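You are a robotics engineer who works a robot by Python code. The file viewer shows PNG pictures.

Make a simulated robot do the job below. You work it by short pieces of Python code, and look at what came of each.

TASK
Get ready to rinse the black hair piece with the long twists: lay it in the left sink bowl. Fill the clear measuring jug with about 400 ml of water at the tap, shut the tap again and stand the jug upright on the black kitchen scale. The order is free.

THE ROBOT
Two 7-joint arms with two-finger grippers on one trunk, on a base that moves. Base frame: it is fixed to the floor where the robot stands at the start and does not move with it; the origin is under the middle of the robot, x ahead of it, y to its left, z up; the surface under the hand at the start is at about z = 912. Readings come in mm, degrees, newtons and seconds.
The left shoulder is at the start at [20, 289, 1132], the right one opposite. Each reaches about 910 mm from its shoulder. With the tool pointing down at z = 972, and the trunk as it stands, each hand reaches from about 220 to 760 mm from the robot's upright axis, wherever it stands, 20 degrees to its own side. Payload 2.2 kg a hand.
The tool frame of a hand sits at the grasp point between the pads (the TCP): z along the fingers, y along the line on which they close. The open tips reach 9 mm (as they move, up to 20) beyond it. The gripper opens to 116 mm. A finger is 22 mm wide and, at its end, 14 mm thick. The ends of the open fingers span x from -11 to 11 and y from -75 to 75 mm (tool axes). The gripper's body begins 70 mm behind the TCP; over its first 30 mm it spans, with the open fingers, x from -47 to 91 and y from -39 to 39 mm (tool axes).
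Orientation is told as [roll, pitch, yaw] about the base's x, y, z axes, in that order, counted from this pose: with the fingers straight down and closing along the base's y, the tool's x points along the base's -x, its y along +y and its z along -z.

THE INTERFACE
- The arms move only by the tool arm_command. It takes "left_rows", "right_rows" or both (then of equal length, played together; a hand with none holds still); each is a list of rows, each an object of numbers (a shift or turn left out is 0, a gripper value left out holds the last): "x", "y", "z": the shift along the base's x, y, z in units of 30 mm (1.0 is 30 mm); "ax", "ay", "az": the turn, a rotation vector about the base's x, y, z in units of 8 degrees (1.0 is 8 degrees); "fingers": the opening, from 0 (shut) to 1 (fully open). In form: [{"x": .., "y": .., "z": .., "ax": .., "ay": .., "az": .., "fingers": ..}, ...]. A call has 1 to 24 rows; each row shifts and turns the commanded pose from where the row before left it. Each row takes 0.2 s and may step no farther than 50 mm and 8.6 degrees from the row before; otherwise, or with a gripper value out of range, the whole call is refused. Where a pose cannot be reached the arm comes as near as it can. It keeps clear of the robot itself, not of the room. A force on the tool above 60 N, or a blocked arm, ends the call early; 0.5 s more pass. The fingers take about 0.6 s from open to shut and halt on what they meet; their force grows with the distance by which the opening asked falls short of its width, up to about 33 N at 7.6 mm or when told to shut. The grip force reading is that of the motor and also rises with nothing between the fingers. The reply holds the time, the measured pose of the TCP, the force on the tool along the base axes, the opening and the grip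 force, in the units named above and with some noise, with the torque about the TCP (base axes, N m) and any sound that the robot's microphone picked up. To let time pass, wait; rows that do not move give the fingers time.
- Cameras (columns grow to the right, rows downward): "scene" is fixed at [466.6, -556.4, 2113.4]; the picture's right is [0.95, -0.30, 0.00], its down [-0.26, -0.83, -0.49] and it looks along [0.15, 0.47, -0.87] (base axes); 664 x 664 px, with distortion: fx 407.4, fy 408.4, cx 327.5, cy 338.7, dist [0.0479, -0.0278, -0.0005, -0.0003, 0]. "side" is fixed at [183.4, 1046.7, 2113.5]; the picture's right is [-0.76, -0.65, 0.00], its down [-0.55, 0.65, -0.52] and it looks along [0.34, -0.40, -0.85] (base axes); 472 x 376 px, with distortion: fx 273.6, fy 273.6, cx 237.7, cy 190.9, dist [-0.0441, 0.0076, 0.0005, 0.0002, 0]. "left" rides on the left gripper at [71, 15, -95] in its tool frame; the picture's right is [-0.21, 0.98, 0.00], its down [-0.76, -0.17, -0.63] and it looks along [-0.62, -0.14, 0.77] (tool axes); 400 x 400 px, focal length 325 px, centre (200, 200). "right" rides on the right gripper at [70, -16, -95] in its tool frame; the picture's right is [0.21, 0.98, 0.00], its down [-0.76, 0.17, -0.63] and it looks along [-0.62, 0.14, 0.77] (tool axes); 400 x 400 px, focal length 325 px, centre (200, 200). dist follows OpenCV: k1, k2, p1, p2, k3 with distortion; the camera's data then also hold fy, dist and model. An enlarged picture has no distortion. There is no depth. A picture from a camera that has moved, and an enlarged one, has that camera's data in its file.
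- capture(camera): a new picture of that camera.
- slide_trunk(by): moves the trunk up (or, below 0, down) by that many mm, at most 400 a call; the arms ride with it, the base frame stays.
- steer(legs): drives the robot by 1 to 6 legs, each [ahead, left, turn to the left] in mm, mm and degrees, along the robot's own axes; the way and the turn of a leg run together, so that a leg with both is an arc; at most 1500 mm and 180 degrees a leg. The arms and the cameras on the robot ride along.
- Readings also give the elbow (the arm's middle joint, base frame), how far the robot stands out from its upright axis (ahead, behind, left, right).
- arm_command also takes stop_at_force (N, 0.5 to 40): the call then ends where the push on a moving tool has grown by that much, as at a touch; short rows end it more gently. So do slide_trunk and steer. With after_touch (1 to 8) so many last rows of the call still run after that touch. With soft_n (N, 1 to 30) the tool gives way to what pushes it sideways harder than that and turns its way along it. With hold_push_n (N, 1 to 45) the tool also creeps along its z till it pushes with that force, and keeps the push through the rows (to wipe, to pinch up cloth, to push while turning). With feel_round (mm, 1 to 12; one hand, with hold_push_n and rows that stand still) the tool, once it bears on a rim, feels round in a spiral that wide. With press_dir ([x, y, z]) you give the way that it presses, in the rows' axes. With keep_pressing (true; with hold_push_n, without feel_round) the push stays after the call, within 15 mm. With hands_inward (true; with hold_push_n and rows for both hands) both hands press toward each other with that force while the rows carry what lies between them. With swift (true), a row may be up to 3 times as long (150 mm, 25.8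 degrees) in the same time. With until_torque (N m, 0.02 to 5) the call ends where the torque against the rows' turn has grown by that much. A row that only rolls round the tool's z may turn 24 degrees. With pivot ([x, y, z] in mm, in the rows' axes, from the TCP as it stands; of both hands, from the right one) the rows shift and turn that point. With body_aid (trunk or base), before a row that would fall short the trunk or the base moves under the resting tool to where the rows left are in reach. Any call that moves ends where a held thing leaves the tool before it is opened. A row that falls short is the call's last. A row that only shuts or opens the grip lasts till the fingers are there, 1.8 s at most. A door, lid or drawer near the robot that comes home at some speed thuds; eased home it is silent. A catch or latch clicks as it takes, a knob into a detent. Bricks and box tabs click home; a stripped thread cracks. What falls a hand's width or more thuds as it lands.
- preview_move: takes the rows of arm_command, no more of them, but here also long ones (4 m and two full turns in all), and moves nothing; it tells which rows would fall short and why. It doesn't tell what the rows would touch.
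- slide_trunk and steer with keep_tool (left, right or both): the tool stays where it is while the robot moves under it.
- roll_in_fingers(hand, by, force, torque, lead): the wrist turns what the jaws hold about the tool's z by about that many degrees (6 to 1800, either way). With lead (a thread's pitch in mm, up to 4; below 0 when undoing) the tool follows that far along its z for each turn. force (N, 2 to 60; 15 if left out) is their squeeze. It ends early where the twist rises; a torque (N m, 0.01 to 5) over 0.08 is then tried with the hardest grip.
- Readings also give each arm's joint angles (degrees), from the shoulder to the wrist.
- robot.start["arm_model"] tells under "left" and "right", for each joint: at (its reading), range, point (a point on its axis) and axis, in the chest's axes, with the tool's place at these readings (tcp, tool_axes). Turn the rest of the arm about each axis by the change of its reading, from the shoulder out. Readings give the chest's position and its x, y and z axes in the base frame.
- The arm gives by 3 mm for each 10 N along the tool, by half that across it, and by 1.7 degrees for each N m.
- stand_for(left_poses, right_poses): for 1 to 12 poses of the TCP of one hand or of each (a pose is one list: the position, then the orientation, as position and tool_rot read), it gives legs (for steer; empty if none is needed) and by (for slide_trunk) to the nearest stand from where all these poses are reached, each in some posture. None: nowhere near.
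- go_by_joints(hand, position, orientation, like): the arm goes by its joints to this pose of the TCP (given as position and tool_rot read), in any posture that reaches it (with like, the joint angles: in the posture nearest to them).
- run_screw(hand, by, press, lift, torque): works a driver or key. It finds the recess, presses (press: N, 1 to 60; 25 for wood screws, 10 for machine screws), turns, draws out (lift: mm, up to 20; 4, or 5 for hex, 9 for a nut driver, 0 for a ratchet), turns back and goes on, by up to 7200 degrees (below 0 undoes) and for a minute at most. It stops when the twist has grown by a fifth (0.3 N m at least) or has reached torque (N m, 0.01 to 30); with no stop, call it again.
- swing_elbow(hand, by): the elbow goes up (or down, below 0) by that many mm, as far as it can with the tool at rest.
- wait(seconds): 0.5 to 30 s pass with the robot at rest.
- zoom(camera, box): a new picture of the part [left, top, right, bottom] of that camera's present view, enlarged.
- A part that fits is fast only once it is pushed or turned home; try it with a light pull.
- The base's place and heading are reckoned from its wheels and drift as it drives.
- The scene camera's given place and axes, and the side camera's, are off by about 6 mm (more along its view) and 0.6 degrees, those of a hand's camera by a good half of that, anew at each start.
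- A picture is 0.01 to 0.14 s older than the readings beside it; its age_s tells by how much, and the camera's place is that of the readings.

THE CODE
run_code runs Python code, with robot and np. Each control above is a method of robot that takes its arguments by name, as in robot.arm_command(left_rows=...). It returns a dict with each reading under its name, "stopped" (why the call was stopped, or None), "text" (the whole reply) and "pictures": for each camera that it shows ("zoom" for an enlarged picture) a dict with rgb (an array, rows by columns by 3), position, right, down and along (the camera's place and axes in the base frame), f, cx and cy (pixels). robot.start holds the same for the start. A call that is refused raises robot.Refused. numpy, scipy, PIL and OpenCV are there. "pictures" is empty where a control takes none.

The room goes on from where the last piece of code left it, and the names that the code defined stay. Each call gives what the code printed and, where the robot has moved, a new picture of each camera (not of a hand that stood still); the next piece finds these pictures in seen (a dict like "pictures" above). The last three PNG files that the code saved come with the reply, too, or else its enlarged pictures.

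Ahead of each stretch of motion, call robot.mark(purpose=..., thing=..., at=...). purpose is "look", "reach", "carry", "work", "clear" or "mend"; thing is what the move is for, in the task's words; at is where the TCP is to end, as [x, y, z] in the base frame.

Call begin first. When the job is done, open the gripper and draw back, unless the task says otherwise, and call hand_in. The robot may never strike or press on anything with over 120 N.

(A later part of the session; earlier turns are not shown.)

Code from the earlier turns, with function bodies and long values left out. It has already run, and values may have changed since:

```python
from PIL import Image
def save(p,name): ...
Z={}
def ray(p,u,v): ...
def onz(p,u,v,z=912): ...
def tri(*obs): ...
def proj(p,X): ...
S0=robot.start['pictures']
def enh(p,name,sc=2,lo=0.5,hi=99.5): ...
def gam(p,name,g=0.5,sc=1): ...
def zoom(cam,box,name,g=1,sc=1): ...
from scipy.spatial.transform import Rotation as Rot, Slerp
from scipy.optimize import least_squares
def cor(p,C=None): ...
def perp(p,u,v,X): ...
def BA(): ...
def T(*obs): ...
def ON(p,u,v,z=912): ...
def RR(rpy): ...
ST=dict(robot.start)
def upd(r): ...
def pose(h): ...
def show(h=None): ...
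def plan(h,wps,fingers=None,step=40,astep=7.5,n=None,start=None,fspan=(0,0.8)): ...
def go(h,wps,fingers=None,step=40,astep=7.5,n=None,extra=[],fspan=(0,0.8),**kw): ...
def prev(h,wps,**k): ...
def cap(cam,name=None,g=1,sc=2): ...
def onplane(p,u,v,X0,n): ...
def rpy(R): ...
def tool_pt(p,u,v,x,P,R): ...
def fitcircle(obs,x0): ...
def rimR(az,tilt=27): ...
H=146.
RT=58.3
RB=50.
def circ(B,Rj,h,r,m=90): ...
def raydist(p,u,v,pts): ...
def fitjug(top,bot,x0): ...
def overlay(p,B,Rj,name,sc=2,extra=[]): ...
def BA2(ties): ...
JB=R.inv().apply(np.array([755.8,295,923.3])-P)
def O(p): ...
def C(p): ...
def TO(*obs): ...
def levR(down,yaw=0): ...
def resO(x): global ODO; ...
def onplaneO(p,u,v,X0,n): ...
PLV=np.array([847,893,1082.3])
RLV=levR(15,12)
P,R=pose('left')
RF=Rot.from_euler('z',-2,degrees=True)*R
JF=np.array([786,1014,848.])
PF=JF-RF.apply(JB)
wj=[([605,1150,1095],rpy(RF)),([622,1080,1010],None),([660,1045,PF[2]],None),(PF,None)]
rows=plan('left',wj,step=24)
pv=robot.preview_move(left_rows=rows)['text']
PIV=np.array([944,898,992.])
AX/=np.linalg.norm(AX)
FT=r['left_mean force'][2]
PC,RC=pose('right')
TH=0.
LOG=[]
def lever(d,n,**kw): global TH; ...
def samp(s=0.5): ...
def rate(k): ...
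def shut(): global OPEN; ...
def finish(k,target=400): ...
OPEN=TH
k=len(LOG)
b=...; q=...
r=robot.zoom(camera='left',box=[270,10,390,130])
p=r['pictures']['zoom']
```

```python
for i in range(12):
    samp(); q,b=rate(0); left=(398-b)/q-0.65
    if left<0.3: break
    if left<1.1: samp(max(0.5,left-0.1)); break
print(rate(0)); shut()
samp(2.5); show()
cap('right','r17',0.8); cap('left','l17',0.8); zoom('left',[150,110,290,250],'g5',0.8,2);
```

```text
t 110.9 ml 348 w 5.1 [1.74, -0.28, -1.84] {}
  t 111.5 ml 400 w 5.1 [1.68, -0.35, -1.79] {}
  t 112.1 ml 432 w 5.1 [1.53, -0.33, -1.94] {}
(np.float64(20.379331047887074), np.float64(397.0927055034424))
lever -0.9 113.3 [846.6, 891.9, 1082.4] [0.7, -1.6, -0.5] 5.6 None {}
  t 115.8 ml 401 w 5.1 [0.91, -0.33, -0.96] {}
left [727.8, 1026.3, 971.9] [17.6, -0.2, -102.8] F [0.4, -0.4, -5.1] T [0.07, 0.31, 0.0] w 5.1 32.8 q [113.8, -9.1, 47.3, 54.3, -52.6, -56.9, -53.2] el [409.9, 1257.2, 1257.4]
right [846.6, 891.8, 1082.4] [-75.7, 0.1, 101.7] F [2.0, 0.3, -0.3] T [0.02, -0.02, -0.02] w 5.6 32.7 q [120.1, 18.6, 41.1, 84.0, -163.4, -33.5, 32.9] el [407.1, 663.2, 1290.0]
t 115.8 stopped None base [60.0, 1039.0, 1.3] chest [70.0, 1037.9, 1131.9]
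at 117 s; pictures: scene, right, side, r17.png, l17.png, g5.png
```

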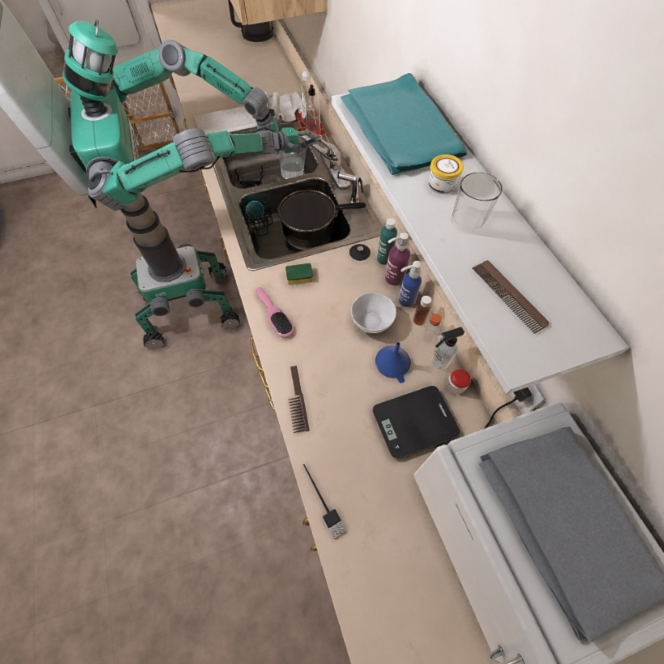

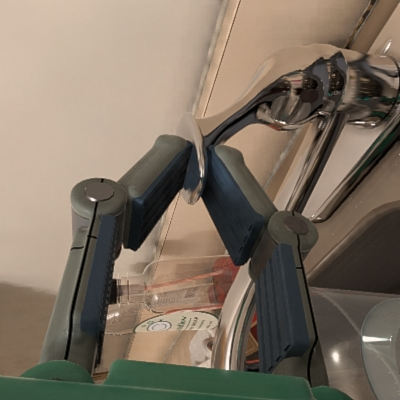

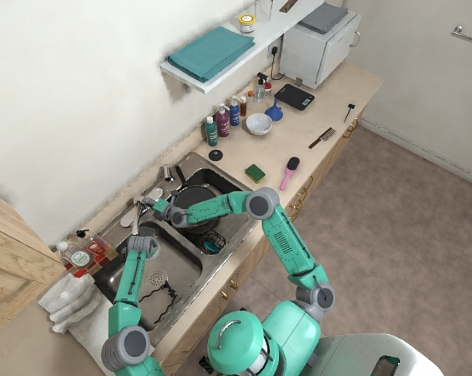

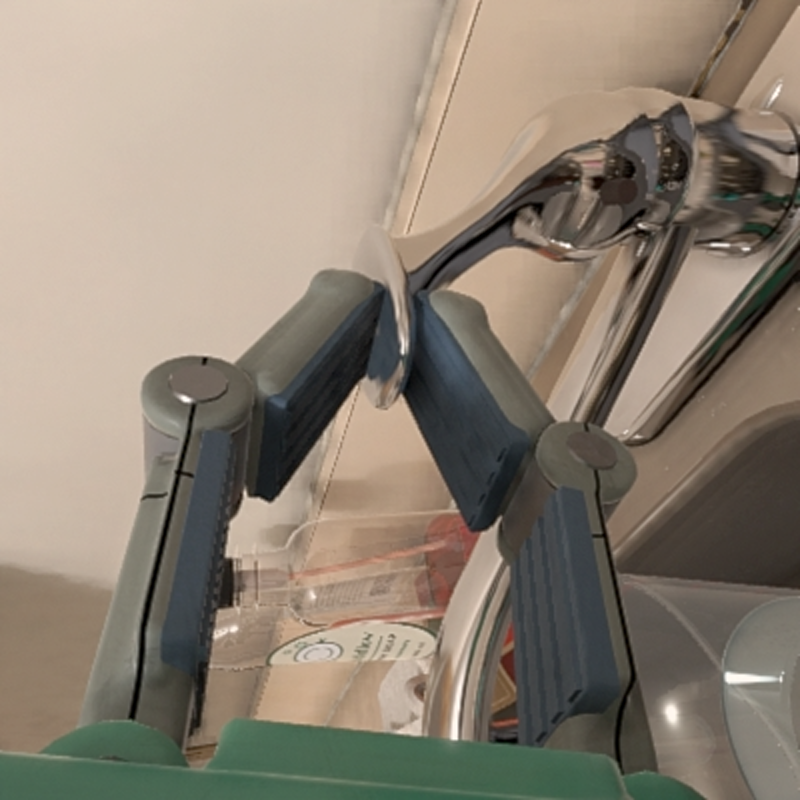

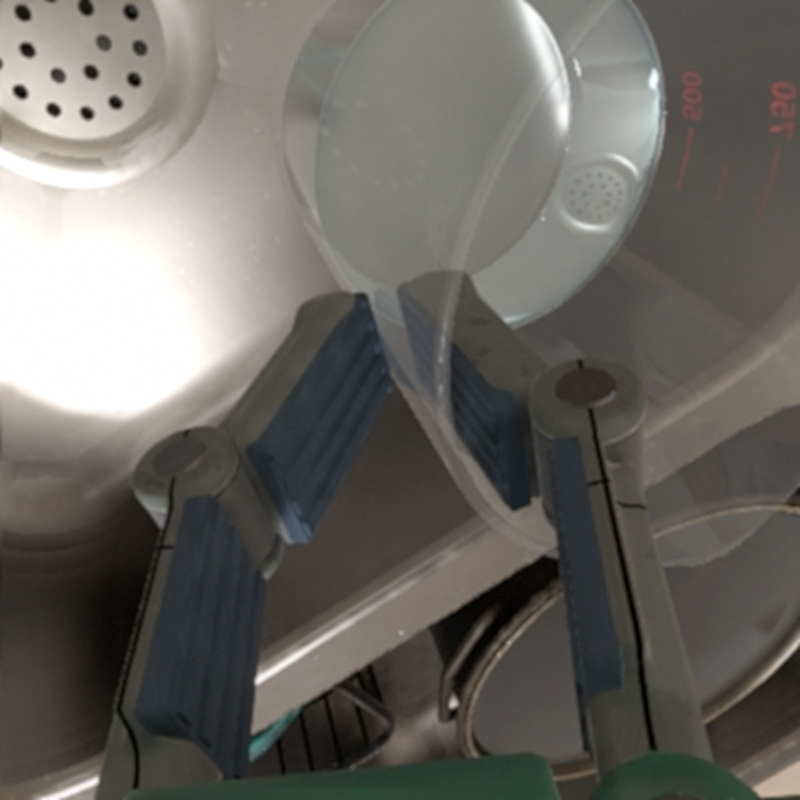

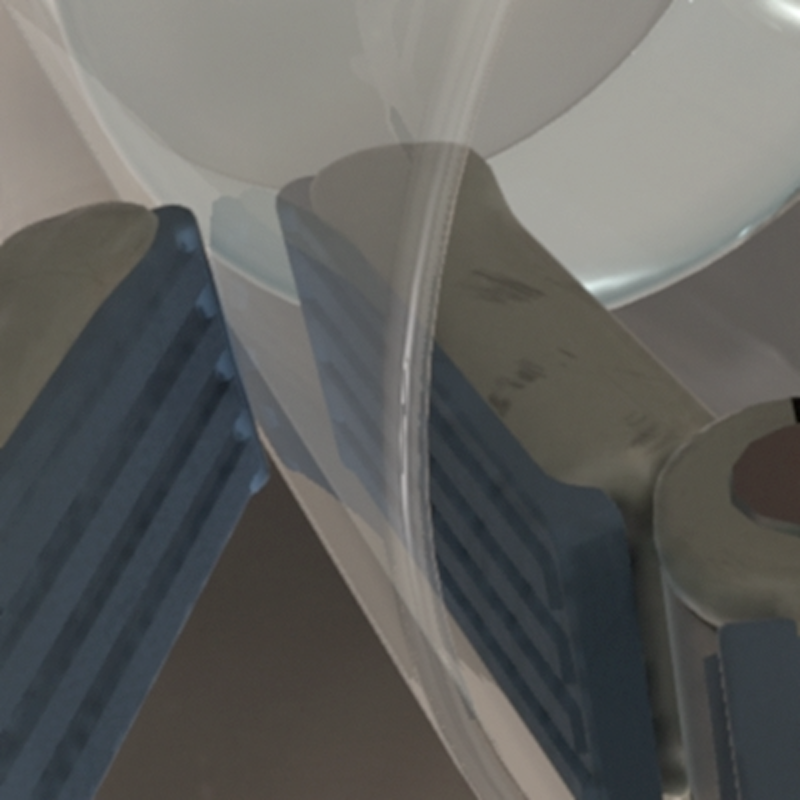

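```python
robot.mark(purpose='work',thing='tap lever',at=(PC+[-2,0,-2]).tolist())
lever(-1.6,3,stop_at_force=5)
robot.mark(purpose='clear',thing='tap lever',at=[560,770,1130])
upd(robot.arm_command(right_rows=[dict(fingers=0.25)])); show('right')
cap('right','r18',0.8)
# jug's turn in the grip from its marks and rim
Pa,Ra=np.array([726.6,1026.6,974.8]),RR([18.1,-0.1,-102.6]); Pb,Rb=np.array([727.8,1026.3,971.9]),RR([17.6,-0.2,-102.8])
Ba=Pa+Ra.apply(JB)
def oncone(p,u,v,B):
    o,d=ray(cor(p),u,v); ts=np.arange(150,330,0.05); X=o+np.outer(ts,d)
    e=np.linalg.norm(X[:,:2]-B[:2],axis=1)-(RB+(RT-RB)*(X[:,2]-B[2])/H); i=np.where(np.diff(np.sign(e))>0)[0][-1]; return X[i]
ma=[(727,130),(711,191),(762,169),(750,205),(729,95)]; mb=[(692,128),(679,189),(728,167),(718,202),(692,95)]
Xa=[oncone(Z['l15'],u/2,v/2,Ba) for u,v in ma]; print([x-Ba for x in Xa])
Xt=Ra.inv().apply(np.array(Xa)-Pa); rimt=Ra.inv().apply(circ(Ba,Rot.identity(),H,RT,900)-Pa); tip=np.array([0,0,14.])
def mv(x,X): return Rot.from_rotvec(np.radians([x[0],x[1],0])).apply(X-tip)+tip+[0,0,x[2]]
def rj(x):
    r=[]
    for X,uv in zip(mv(x,Xt),mb): r+=list(proj(cor(Z['l17']),Pb+Rb.apply(X))*2-uv)
    return r+[x[2]*2]
s=least_squares(rj,[0,0,0]); print(s.x,s.fun)
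JB2=mv(s.x,JB); JZ2=Rot.from_rotvec(np.radians([s.x[0],s.x[1],0])).apply(RR([18.0,-0.1,-102.0]).inv().apply([0,0,1]))
ax=Rb.apply(JZ2); print('axis',np.round(ax,3).tolist(),'bottom',Pb+Rb.apply(JB2))
Rjj=Rot.from_rotvec(np.cross([0,0,1],ax))
overlay(Z['l17'],Pb+Rb.apply(JB2),Rjj,'o1.png')
```

```text
lever -2.0 118.1 [846.4, 891.0, 1081.6] [1.9, -0.8, -2.3] 5.6 stopped in row 3 (right hand): the force on the tool changed by as much as was asked; the commanded pose now lies on the row's line, as far along as the tool got {}
right [845.9, 892.7, 1082.4] [-76.7, 0.2, 101.7] F [-0.6, -0.1, -0.2] T [-0.02, 0.0, 0.02] w 27.4 0.0 q [115.7, 22.4, 48.9, 84.3, -163.6, -36.3, 25.1] el [412.4, 643.5, 1265.9]
t 119.7 stopped None base [60.0, 1039.0, 1.3] chest [69.0, 1038.4, 1130.9]
[array([ 52.4, -13.5,  72.7]), array([ 46.1, -28.3,  72.2]), array([ 51.1, -20.1,  86.1]), array([ 47. , -28.3,  85.9]), array([53.9, -4.8, 72.8])]
[ 4.2  0.4 -0.3] [ 0.3  1.8  0.  -0.8 -0.6 -1.2 -0.7 -1.7  1.3  1.6 -0.6]
axis [0.077, -0.023, 0.997] bottom [ 777.3 1015.6  841. ]
at 120 s; pictures: scene, right, side, r18.png, o1.png
```

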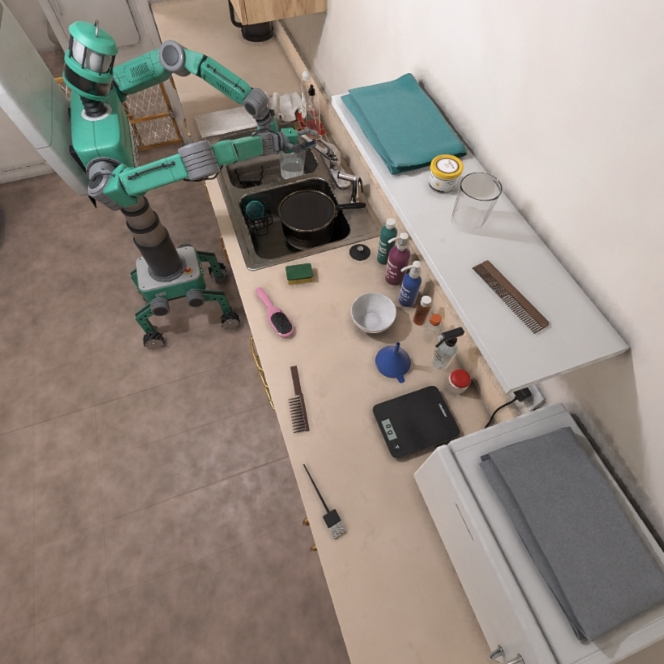

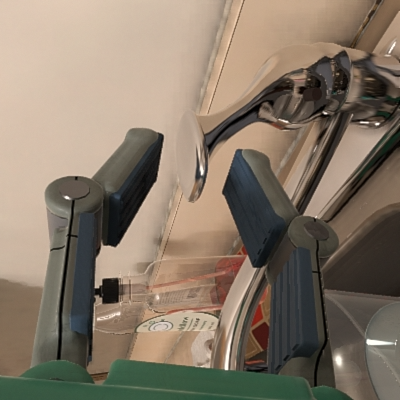

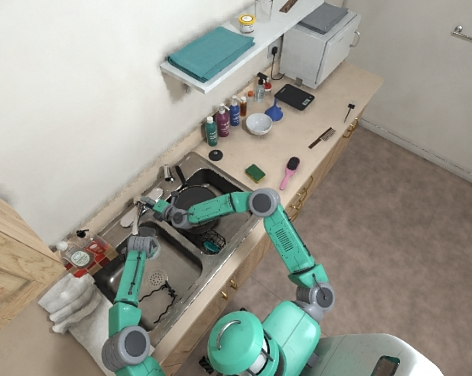

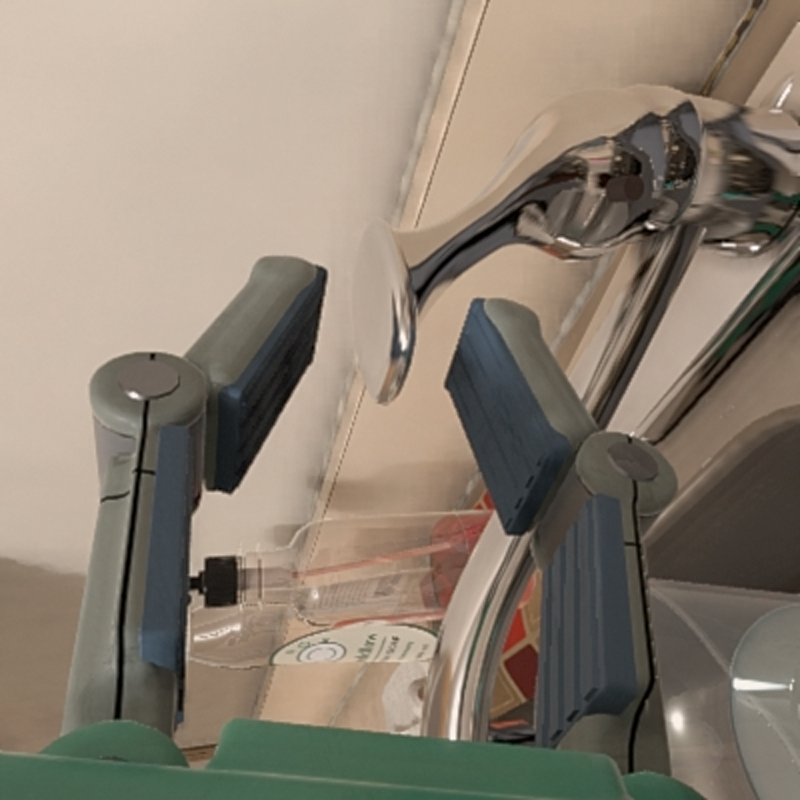

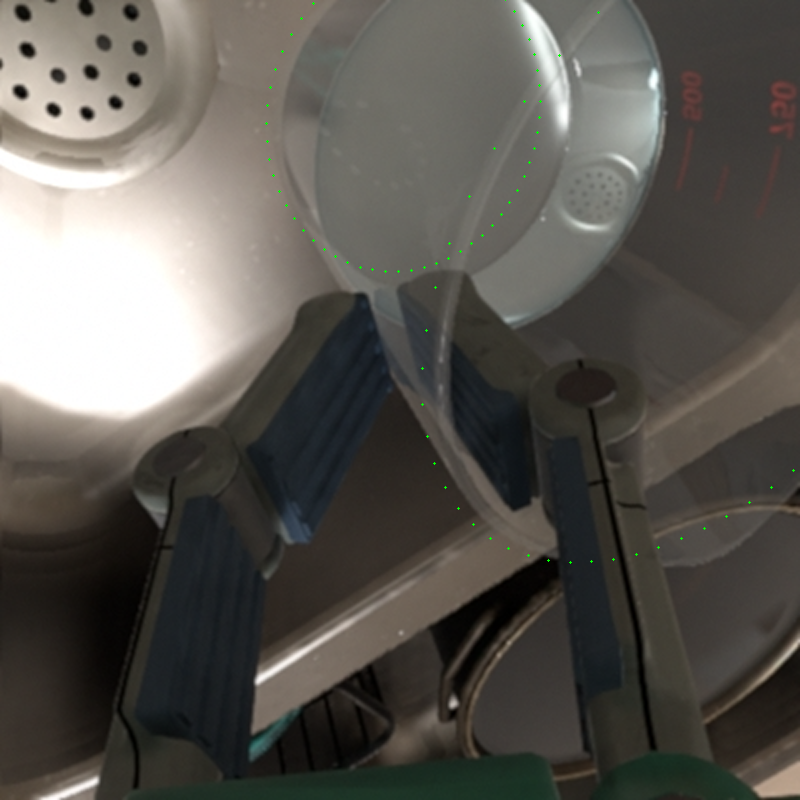

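```python
zoom('left',[270,10,390,130],'w2',0.8,2)
zoom('scene',[268,135,318,185],'c18',0.8)
zoom('left',[120,0,360,240],'w3',0.8,2);
```

```text
at 123 s; pictures: w2.png, c18.png, w3.png
```

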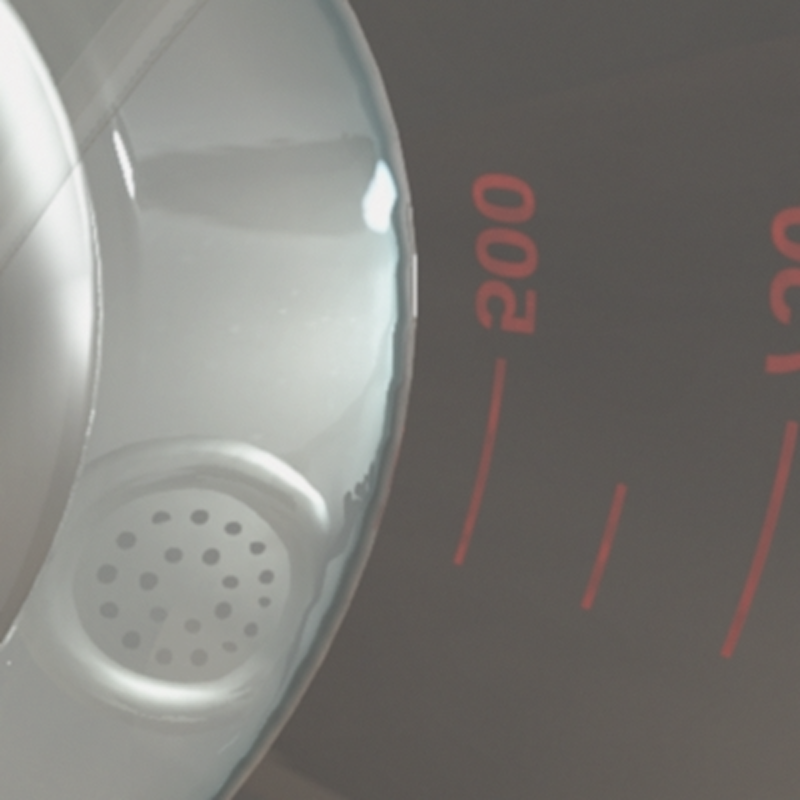

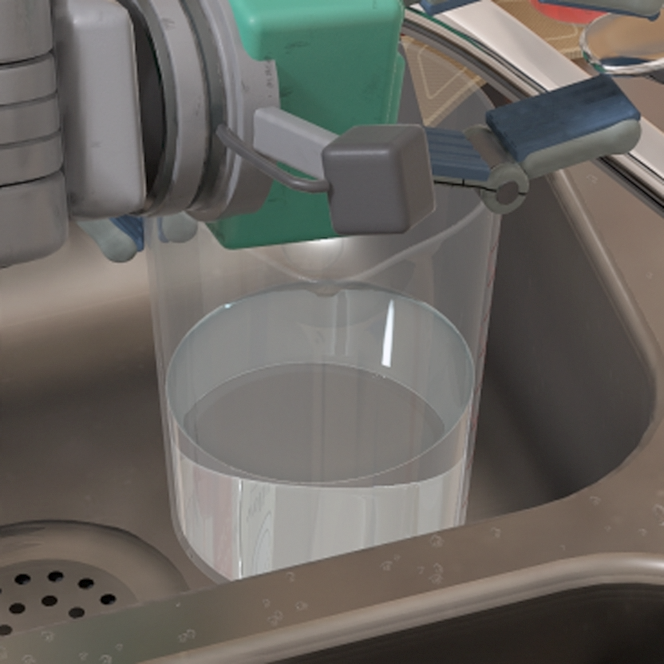

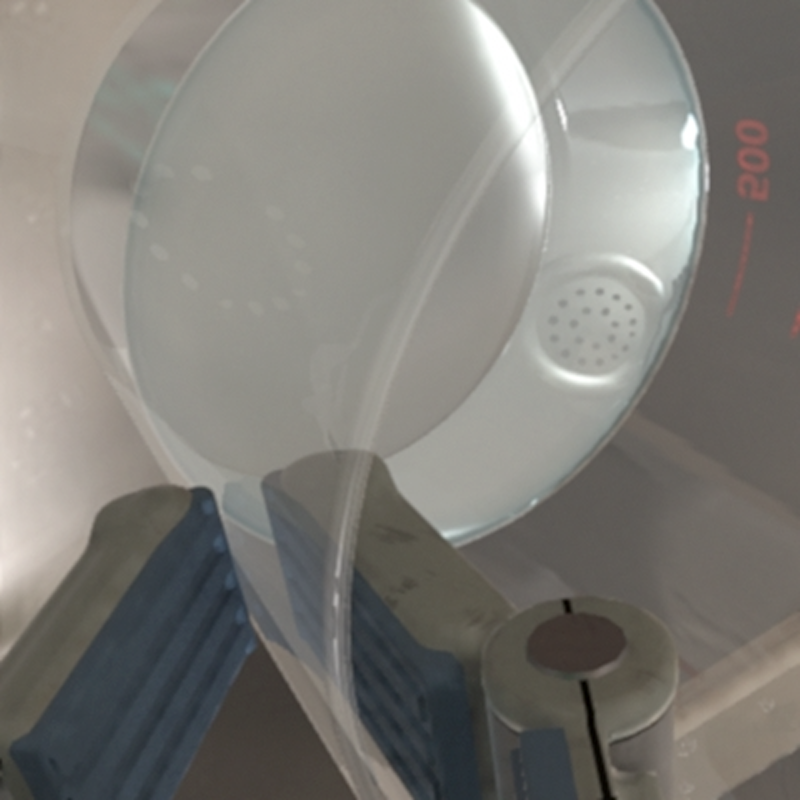

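```python
print('wall/floor',[ON(S0['side'],*uv,0) for uv in [(365,125),(420,152),(455,170)]])
print('scale',[ON(Z['scale'],*uv,931) for uv in [(68,250),(455,110),(615,422),(205,577)]])
P,R=pose('right'); tz=R.as_matrix()[:,2]
robot.mark(purpose='clear',thing='tap lever',at=[580,790,1120])
wr=[(P-60*tz,None),([580,790,1120],rpy(levR(45,10)))]
rows=plan('right',wr,step=40); pv=robot.preview_move(right_rows=rows)['text']; assert 'every row' in pv,pv
upd(robot.arm_command(right_rows=rows)); show('right')
assert ST['stopped'] is None
P,R=pose('left'); ax=R.apply(JZ2); RU=Rot.from_rotvec(np.cross(ax,[0,0,1]))*R; print(rpy(RU),RU.apply(JB2))
robot.mark(purpose='carry',thing='clear measuring jug',at=[600,1085,1103])
go('left',[([655,1042,975],rpy(RU)),([615,1062,1015],None),([600,1085,1103],None)],step=18)
cap('left','l19',0.8)
zoom('side',[90,170,230,340],'s19',0.8,2);
zoom('scene',[275,110,375,210],'tap2');
```

```text
wall/floor [array([  507.7, -1417.1,     0. ]), array([  -89.2, -1451.4,     0. ]), array([ -440.5, -1464.3,     0. ])]
scale [array([ 715.7, -183.1,  931. ]), array([ 932.3, -171.1,  931. ]), array([ 937.7, -343.5,  931. ]), array([ 721.3, -353.3,  931. ])]
right [579.8, 789.0, 1119.6] [-45.1, 0.0, 100.2] F [-0.1, 1.0, -0.1] T [-0.02, 0.02, 0.01] w 27.4 0.1 q [161.0, 38.5, 29.3, 127.5, -99.1, -37.4, -15.1] el [215.1, 542.8, 1403.5]
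t 125.9 stopped None base [59.9, 1039.0, 1.3] chest [68.1, 1037.3, 1132.2]
[  22.2   -0.5 -102.7] [  59.4  -13.5 -126.5]
left [598.2, 1085.7, 1103.8] [22.0, -0.5, -102.9] F [-0.8, -0.6, -5.5] T [0.06, 0.3, -0.03] w 5.1 32.8 q [142.2, 6.8, 49.0, 94.4, -53.0, -50.9, -39.1] el [314.7, 1354.8, 1405.4]
t 129.3 stopped None base [60.0, 1039.0, 1.3] chest [68.2, 1038.4, 1132.2]
at 130 s; pictures: scene, right, left, side, l19.png, s19.png, tap2.png
```

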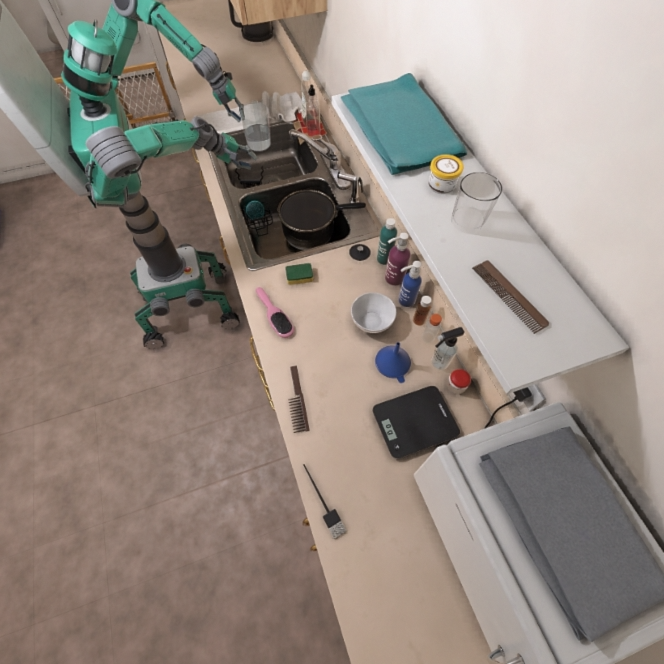

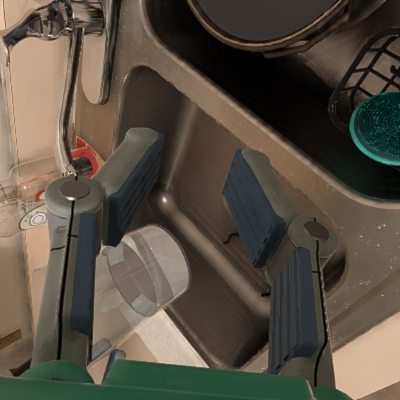

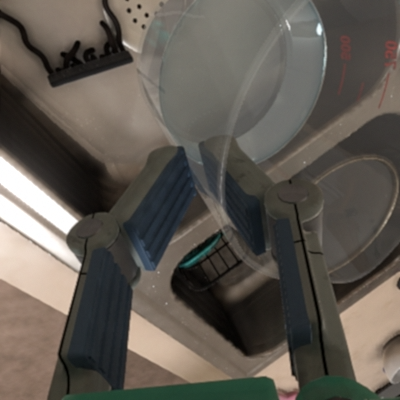

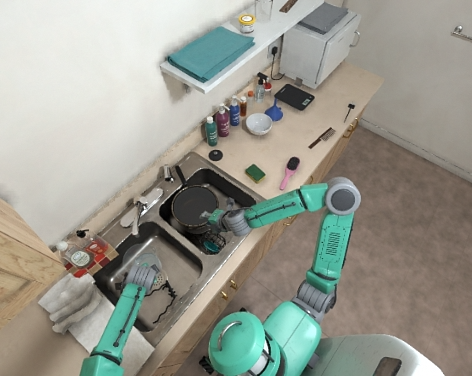

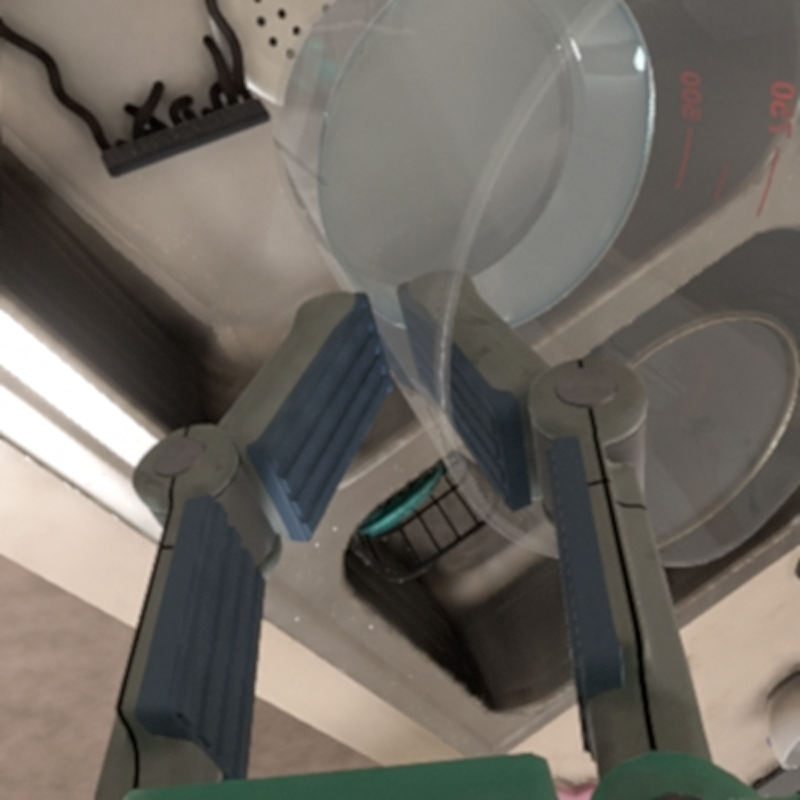

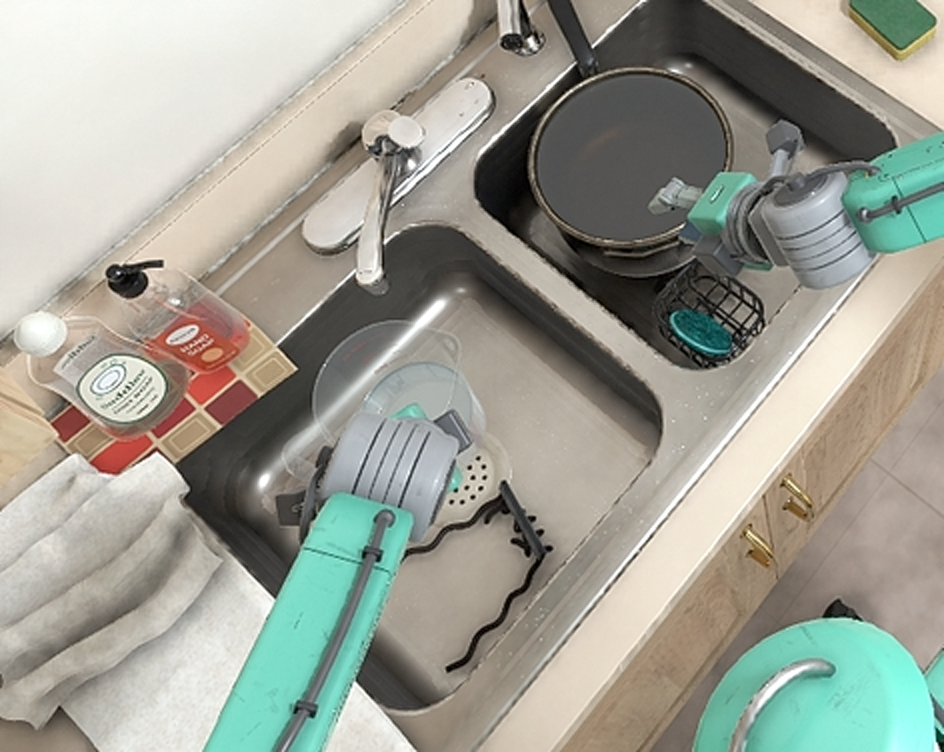

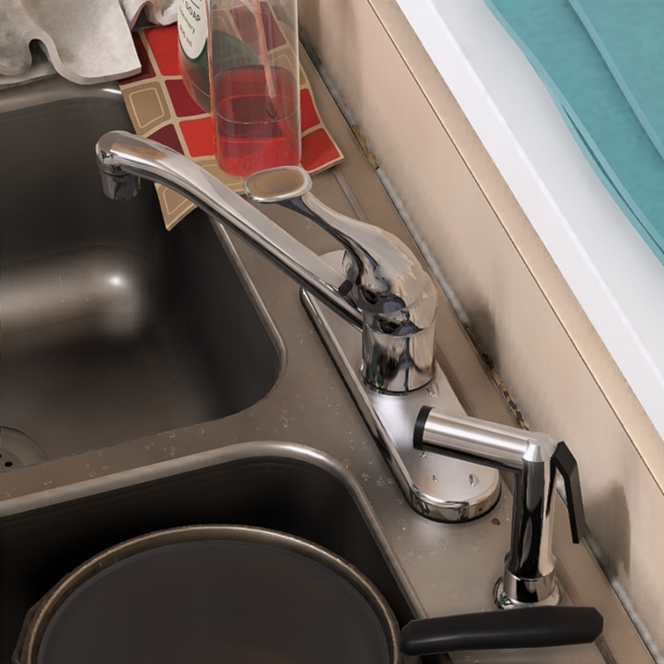

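```python
import time
fr=[]
for i in range(9):
    r=robot.zoom(camera='left',box=[20,0,160,120]); fr.append((255*(np.asarray(r['pictures']['zoom']['rgb'])/255.)**0.7).astype(np.uint8))
    time.sleep(0.15)
print(r['text'])
Image.fromarray(np.vstack([np.hstack(fr[3*i:3*i+3]) for i in range(3)])).save('hairseq.png')
```

```text
2.86 times; it has an f, cx and cy of its own
at 135 s; pictures: hairseq.png
```

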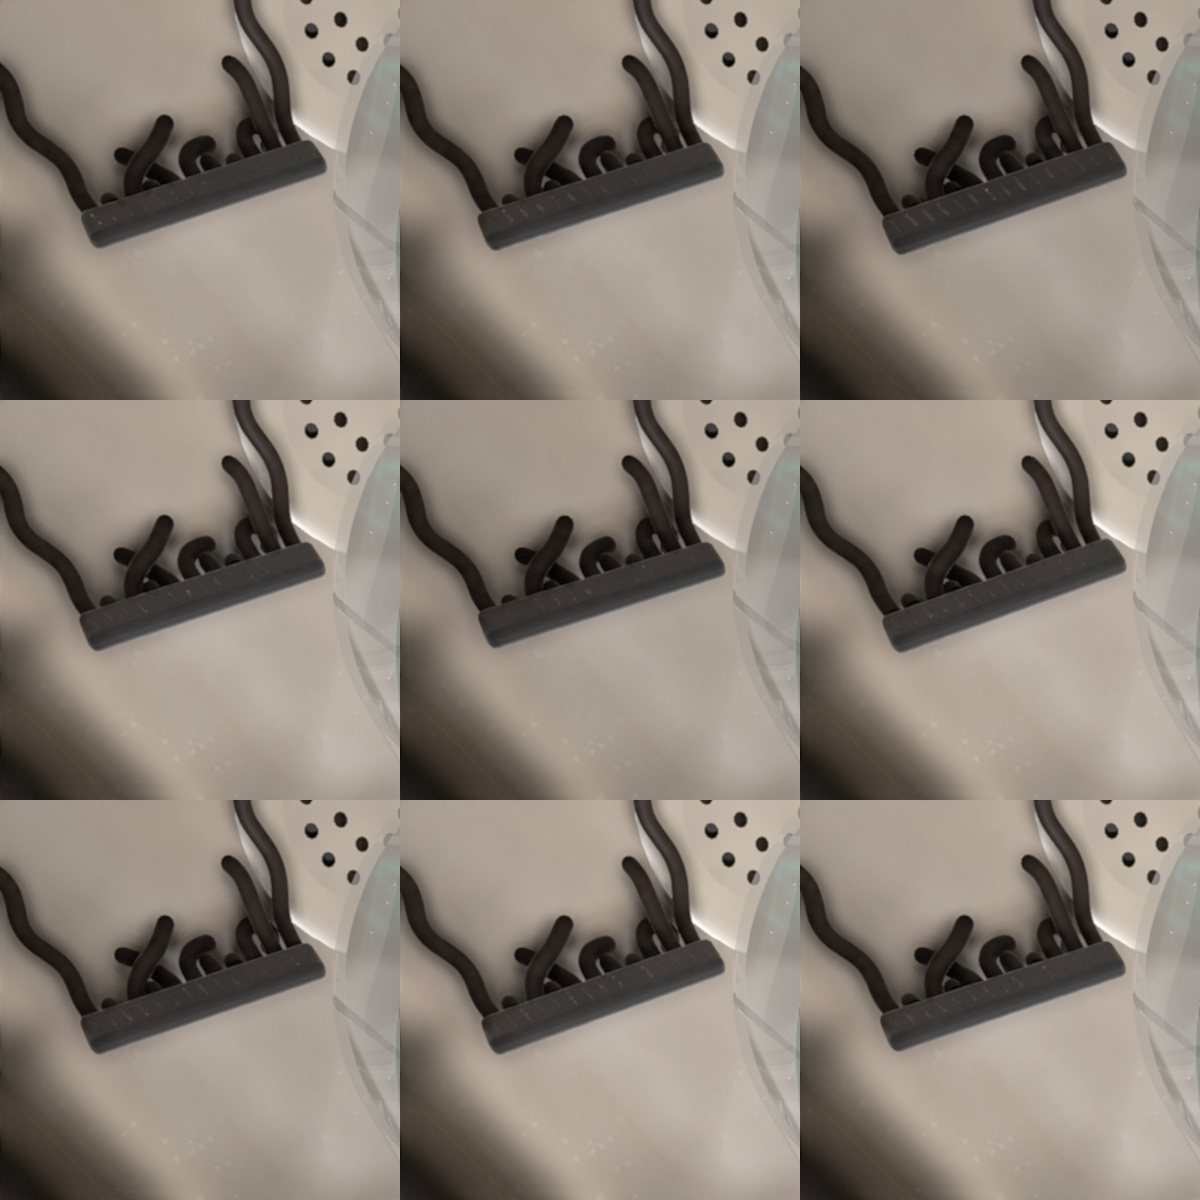

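```python
zoom('left',[45,5,145,105],'h1',0.55,2)
zoom('side',[155,277,187,303],'h2',0.55,2)
zoom('scene',[226,160,276,210],'h3',0.5);
```

```text
at 138 s; pictures: h1.png, h2.png, h3.png
```

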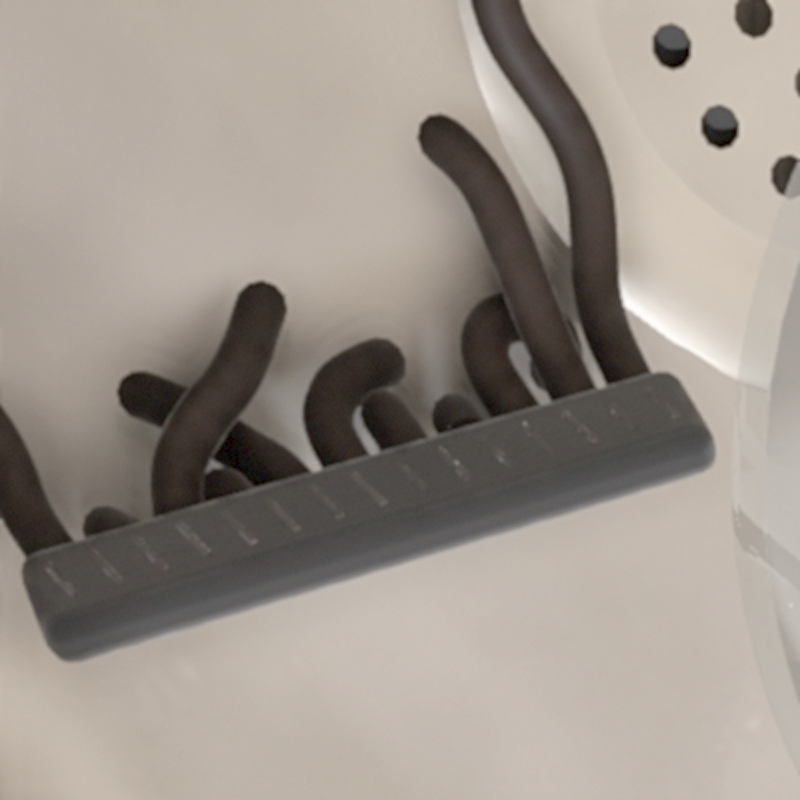

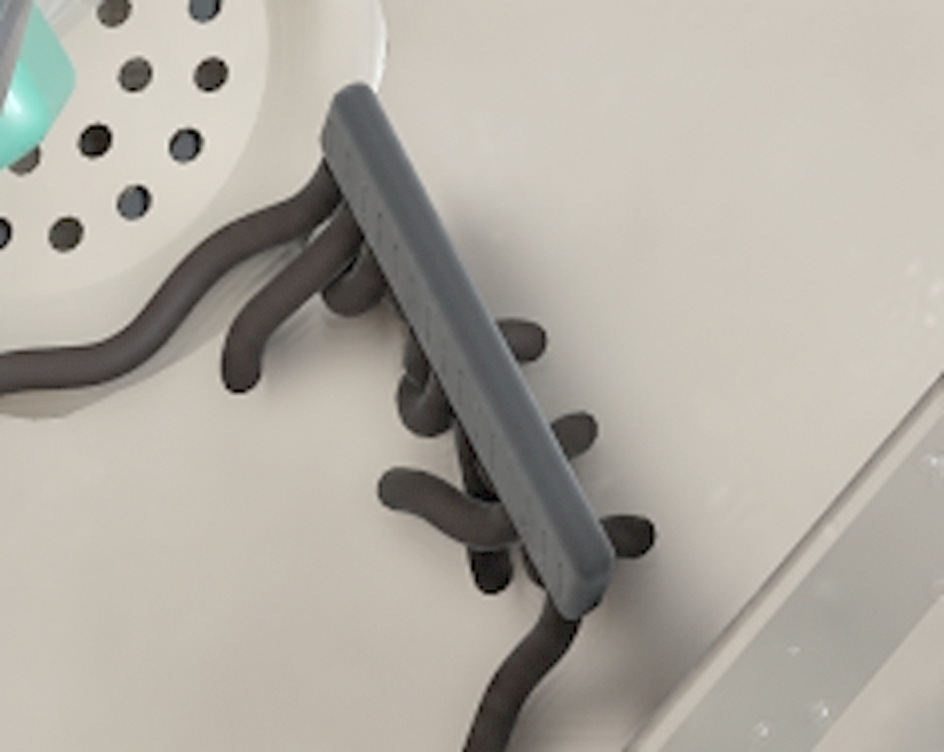

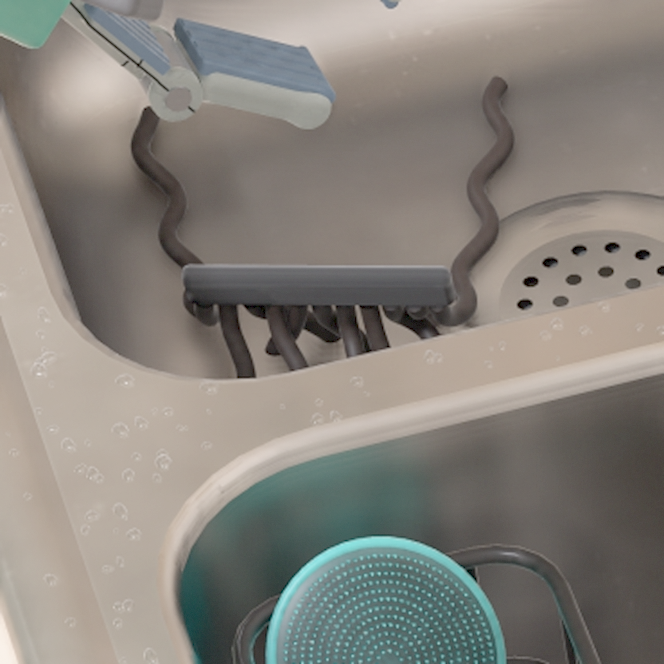

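```python
print('band',TO((Z['h1'],45/2,610/2),(Z['h2'],585/2,590/2),(Z['h3'],184,283)),TO((Z['h1'],690/2,420/2),(Z['h2'],348/2,115/2),(Z['h3'],455,285)))
robot.mark(purpose='carry',thing='clear measuring jug',at=[790,-245,1059])
upd(robot.steer(legs=[[-12,-1329,0]])); show()
cap('left','l20',0.8)
zoom('scene',[300,340,470,510],'c20',0.8)
zoom('side',[260,40,360,130],'s20',0.8,2);
```

```text
band (array([ 539.6, 1079.9,  805.9]), [1.1, 0.2, 1.2]) (array([ 627.9, 1055.9,  801.9]), [0.4, 1.9, 1.9])
left [613.4, -248.4, 1105.3] [22.4, -0.6, -101.7] F [0.4, 0.3, -5.5] T [0.08, 0.35, 0.01] w 5.1 33.0 q [142.4, 7.0, 48.8, 94.9, -53.3, -50.4, -38.9] el [324.9, 16.7, 1410.3]
right [600.8, -543.9, 1121.1] [-45.1, 0.0, 101.3] F [1.0, 0.5, 0.9] T [-0.01, 0.03, 0.03] w 27.4 0.0 q [160.8, 38.2, 29.4, 127.3, -99.0, -37.4, -15.0] el [242.9, -801.2, 1405.3]
t 145.1 stopped None base [80.4, -305.6, 2.4] chest [83.8, -307.0, 1131.8]
at 146 s; pictures: scene, right, left, side, l20.png, c20.png, s20.png
```

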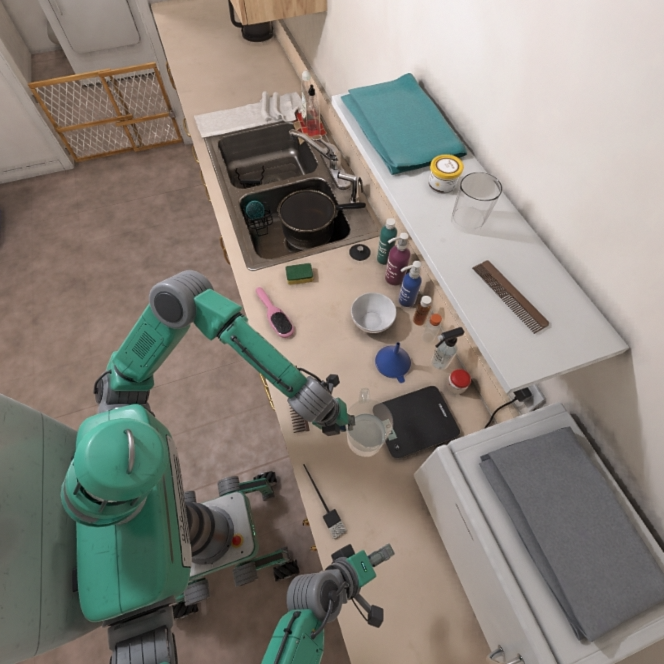

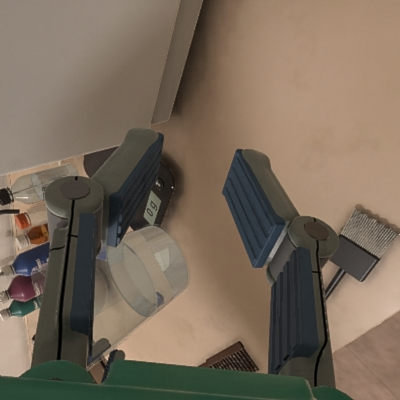

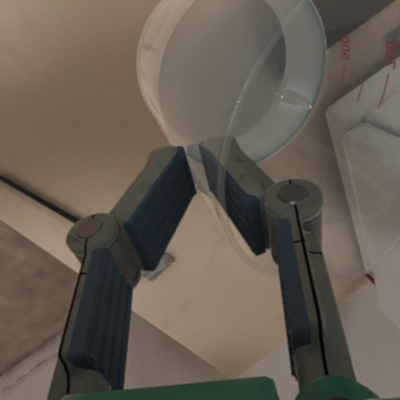

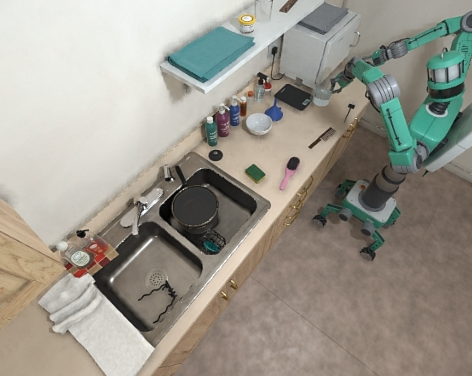

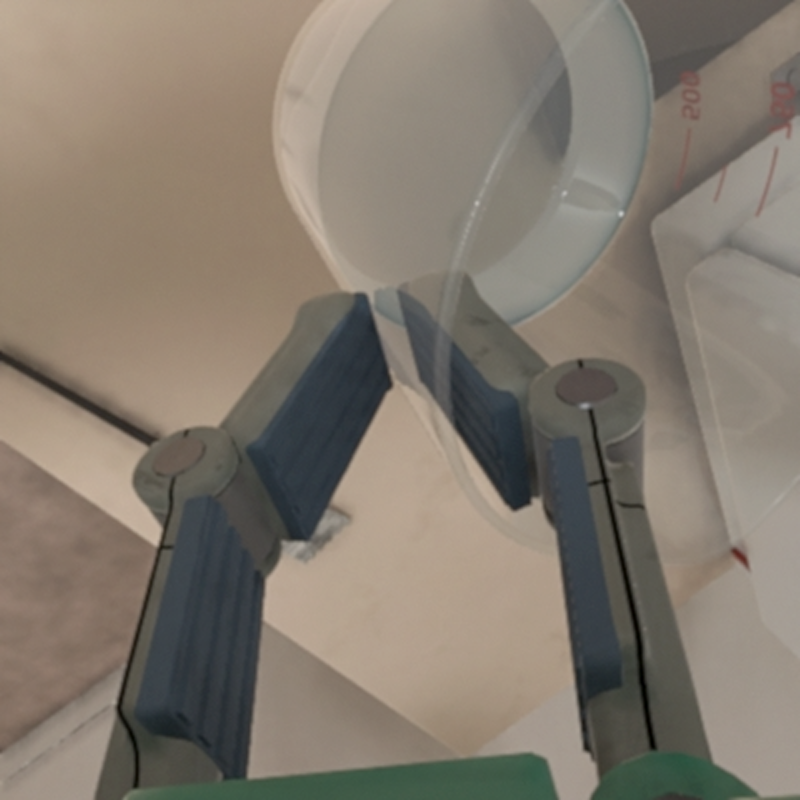

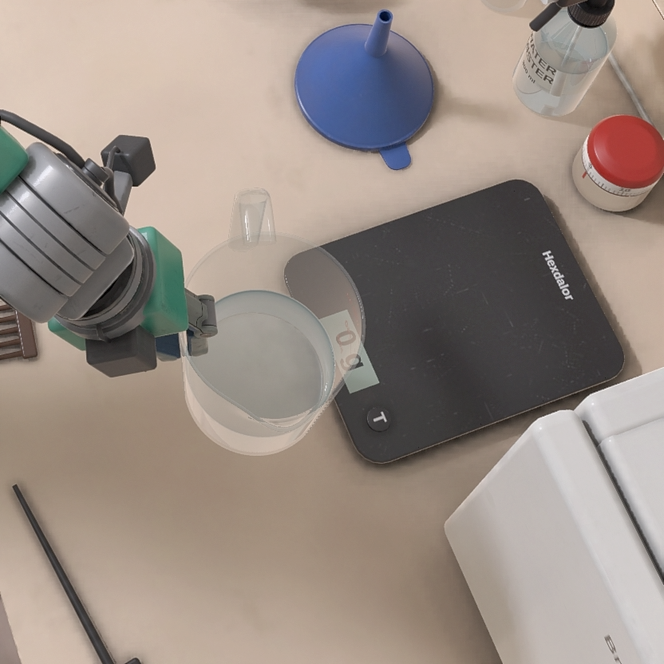

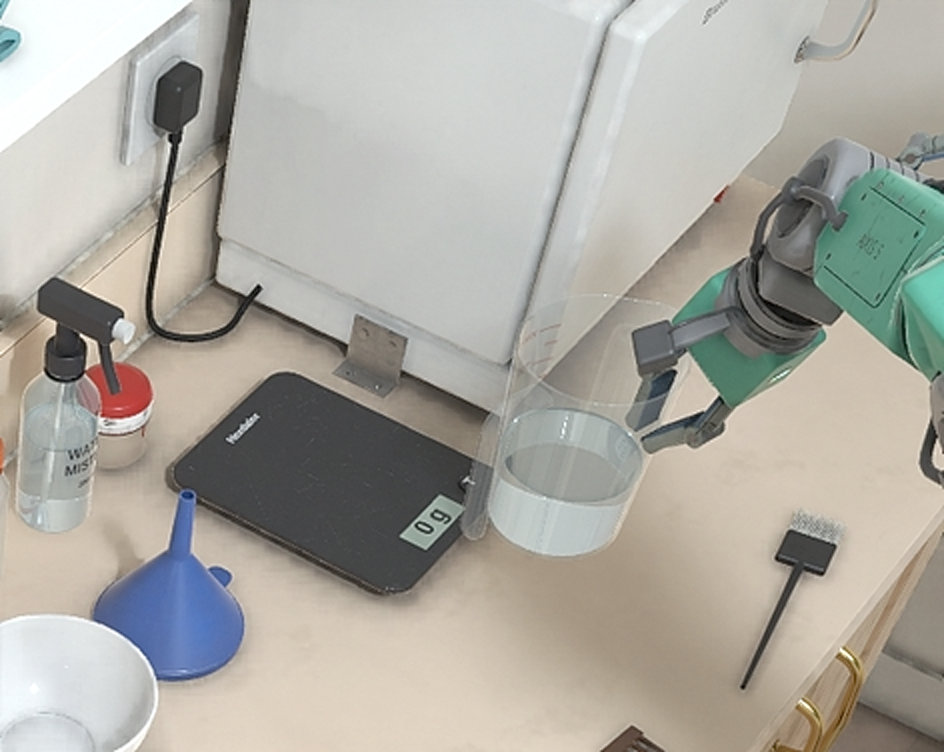

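```python
top=[(Z['c20'],*uv) for uv in [(365,322),(275,235),(340,262),(205,262),(345,383)]]+[(Z['s20'],u/2,v/2) for u,v in [(517,345),(600,293),(545,305),(560,400),(680,312)]]
bot=[(Z['c20'],*uv) for uv in [(255,456),(205,434),(186,390),(305,435)]]+[(Z['s20'],u/2,v/2) for u,v in [(555,556),(505,538),(605,543)]]
xj,e=fitjug(top,bot,[660,-265,978,0,0]); print(xj,e)
P,R=pose('left'); print('odom bottom',P+R.apply(JB2),np.round(R.apply(JZ2),3).tolist())
print('display',T((Z['scale'],177,390),(Z['s20'],433/2,522/2)),'logo',T((Z['c20'],557,275),(Z['s20'],243/2,428/2)))
SC=np.array([836,-263,932.]); dW=SC-xj[:3]; dO=Rot.from_euler('z',1.5,degrees=True).apply(dW); PS=P+dO; print(dW,PS)
prev('left',[(PS+[-40,0,38],None),(PS+[0,0,10],None),(PS+[0,0,-8],None)],step=20)
```

```text
[ 656.6 -283.3  977.3   -1.8    0.6] [0.1 1.4 0.7 1.6 1.6 0.7 1.3 2.2 5.  6.2 1.6 0.4 0.3 2.9 1.  0.6 1.7]
odom bottom [ 673.4 -261.2  979.1] [-0.003, 0.003, 1.0]
display (array([ 740.9, -266.2,  931.4]), [0.5, 0.5]) logo (array([ 915.8, -258.1,  932.1]), [0.0, 0.0])
[179.4  20.3 -45.3] [ 792.3 -223.4 1060. ]
13 every row is in reach
at 149 s; pictures: scene, side
```

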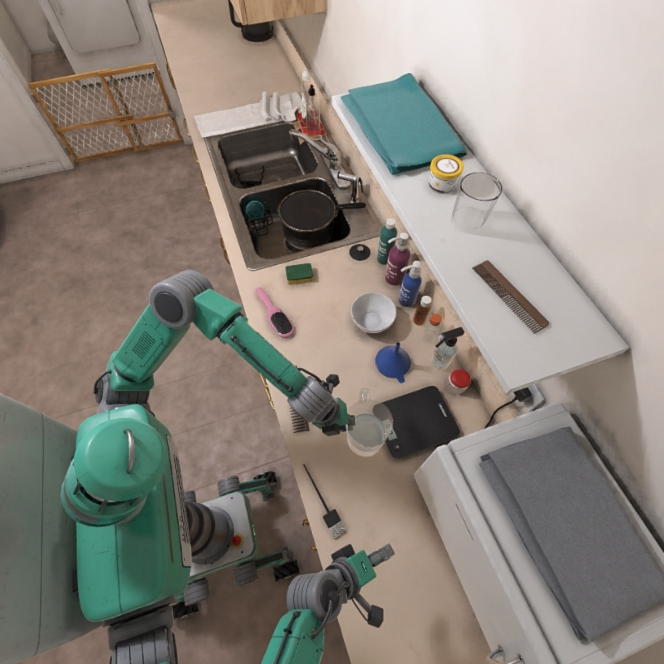

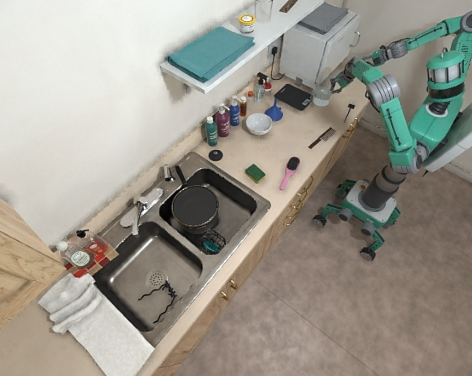

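```python
robot.mark(purpose='carry',thing='clear measuring jug',at=PS.tolist())
go('left',[(PS+[-40,0,38],None),(PS+[0,0,9],None)],step=20)
assert ST['stopped'] is None
go('left',[(PS+[0,0,-9],None)],n=7,stop_at_force=4.5)
cap('left','l21',0.8)
zoom('scene',[330,340,500,510],'c21',0.8)
zoom('side',[260,40,360,130],'s21',0.8,2);
```

```text
left [792.6, -223.1, 1067.5] [22.4, -0.6, -101.7] F [0.7, 0.2, -6.1] T [0.04, 0.29, 0.0] w 5.1 32.9 q [118.4, -1.8, 47.9, 48.8, -49.2, -60.9, -65.4] el [417.2, -34.7, 1287.0]
t 151.6 stopped None base [80.4, -305.6, 2.4] chest [84.2, -306.3, 1131.8]
left [791.5, -223.8, 1058.9] [22.8, -0.4, -101.7] F [-0.2, 0.6, -2.6] T [0.13, 0.19, -0.04] w 5.1 33.1 q [117.7, -0.9, 49.3, 50.2, -52.0, -60.2, -63.9] el [420.1, -32.9, 1281.2]
t 153.4 stopped stopped in row 6 (left hand): the force on the tool changed by as much as was asked; the commanded pose now lies on the row's line, as far along as the tool got base [80.3, -305.6, 2.4] chest [82.5, -306.0, 1129.2]
at 154 s; pictures: scene, left, side, l21.png, c21.png, s21.png
```

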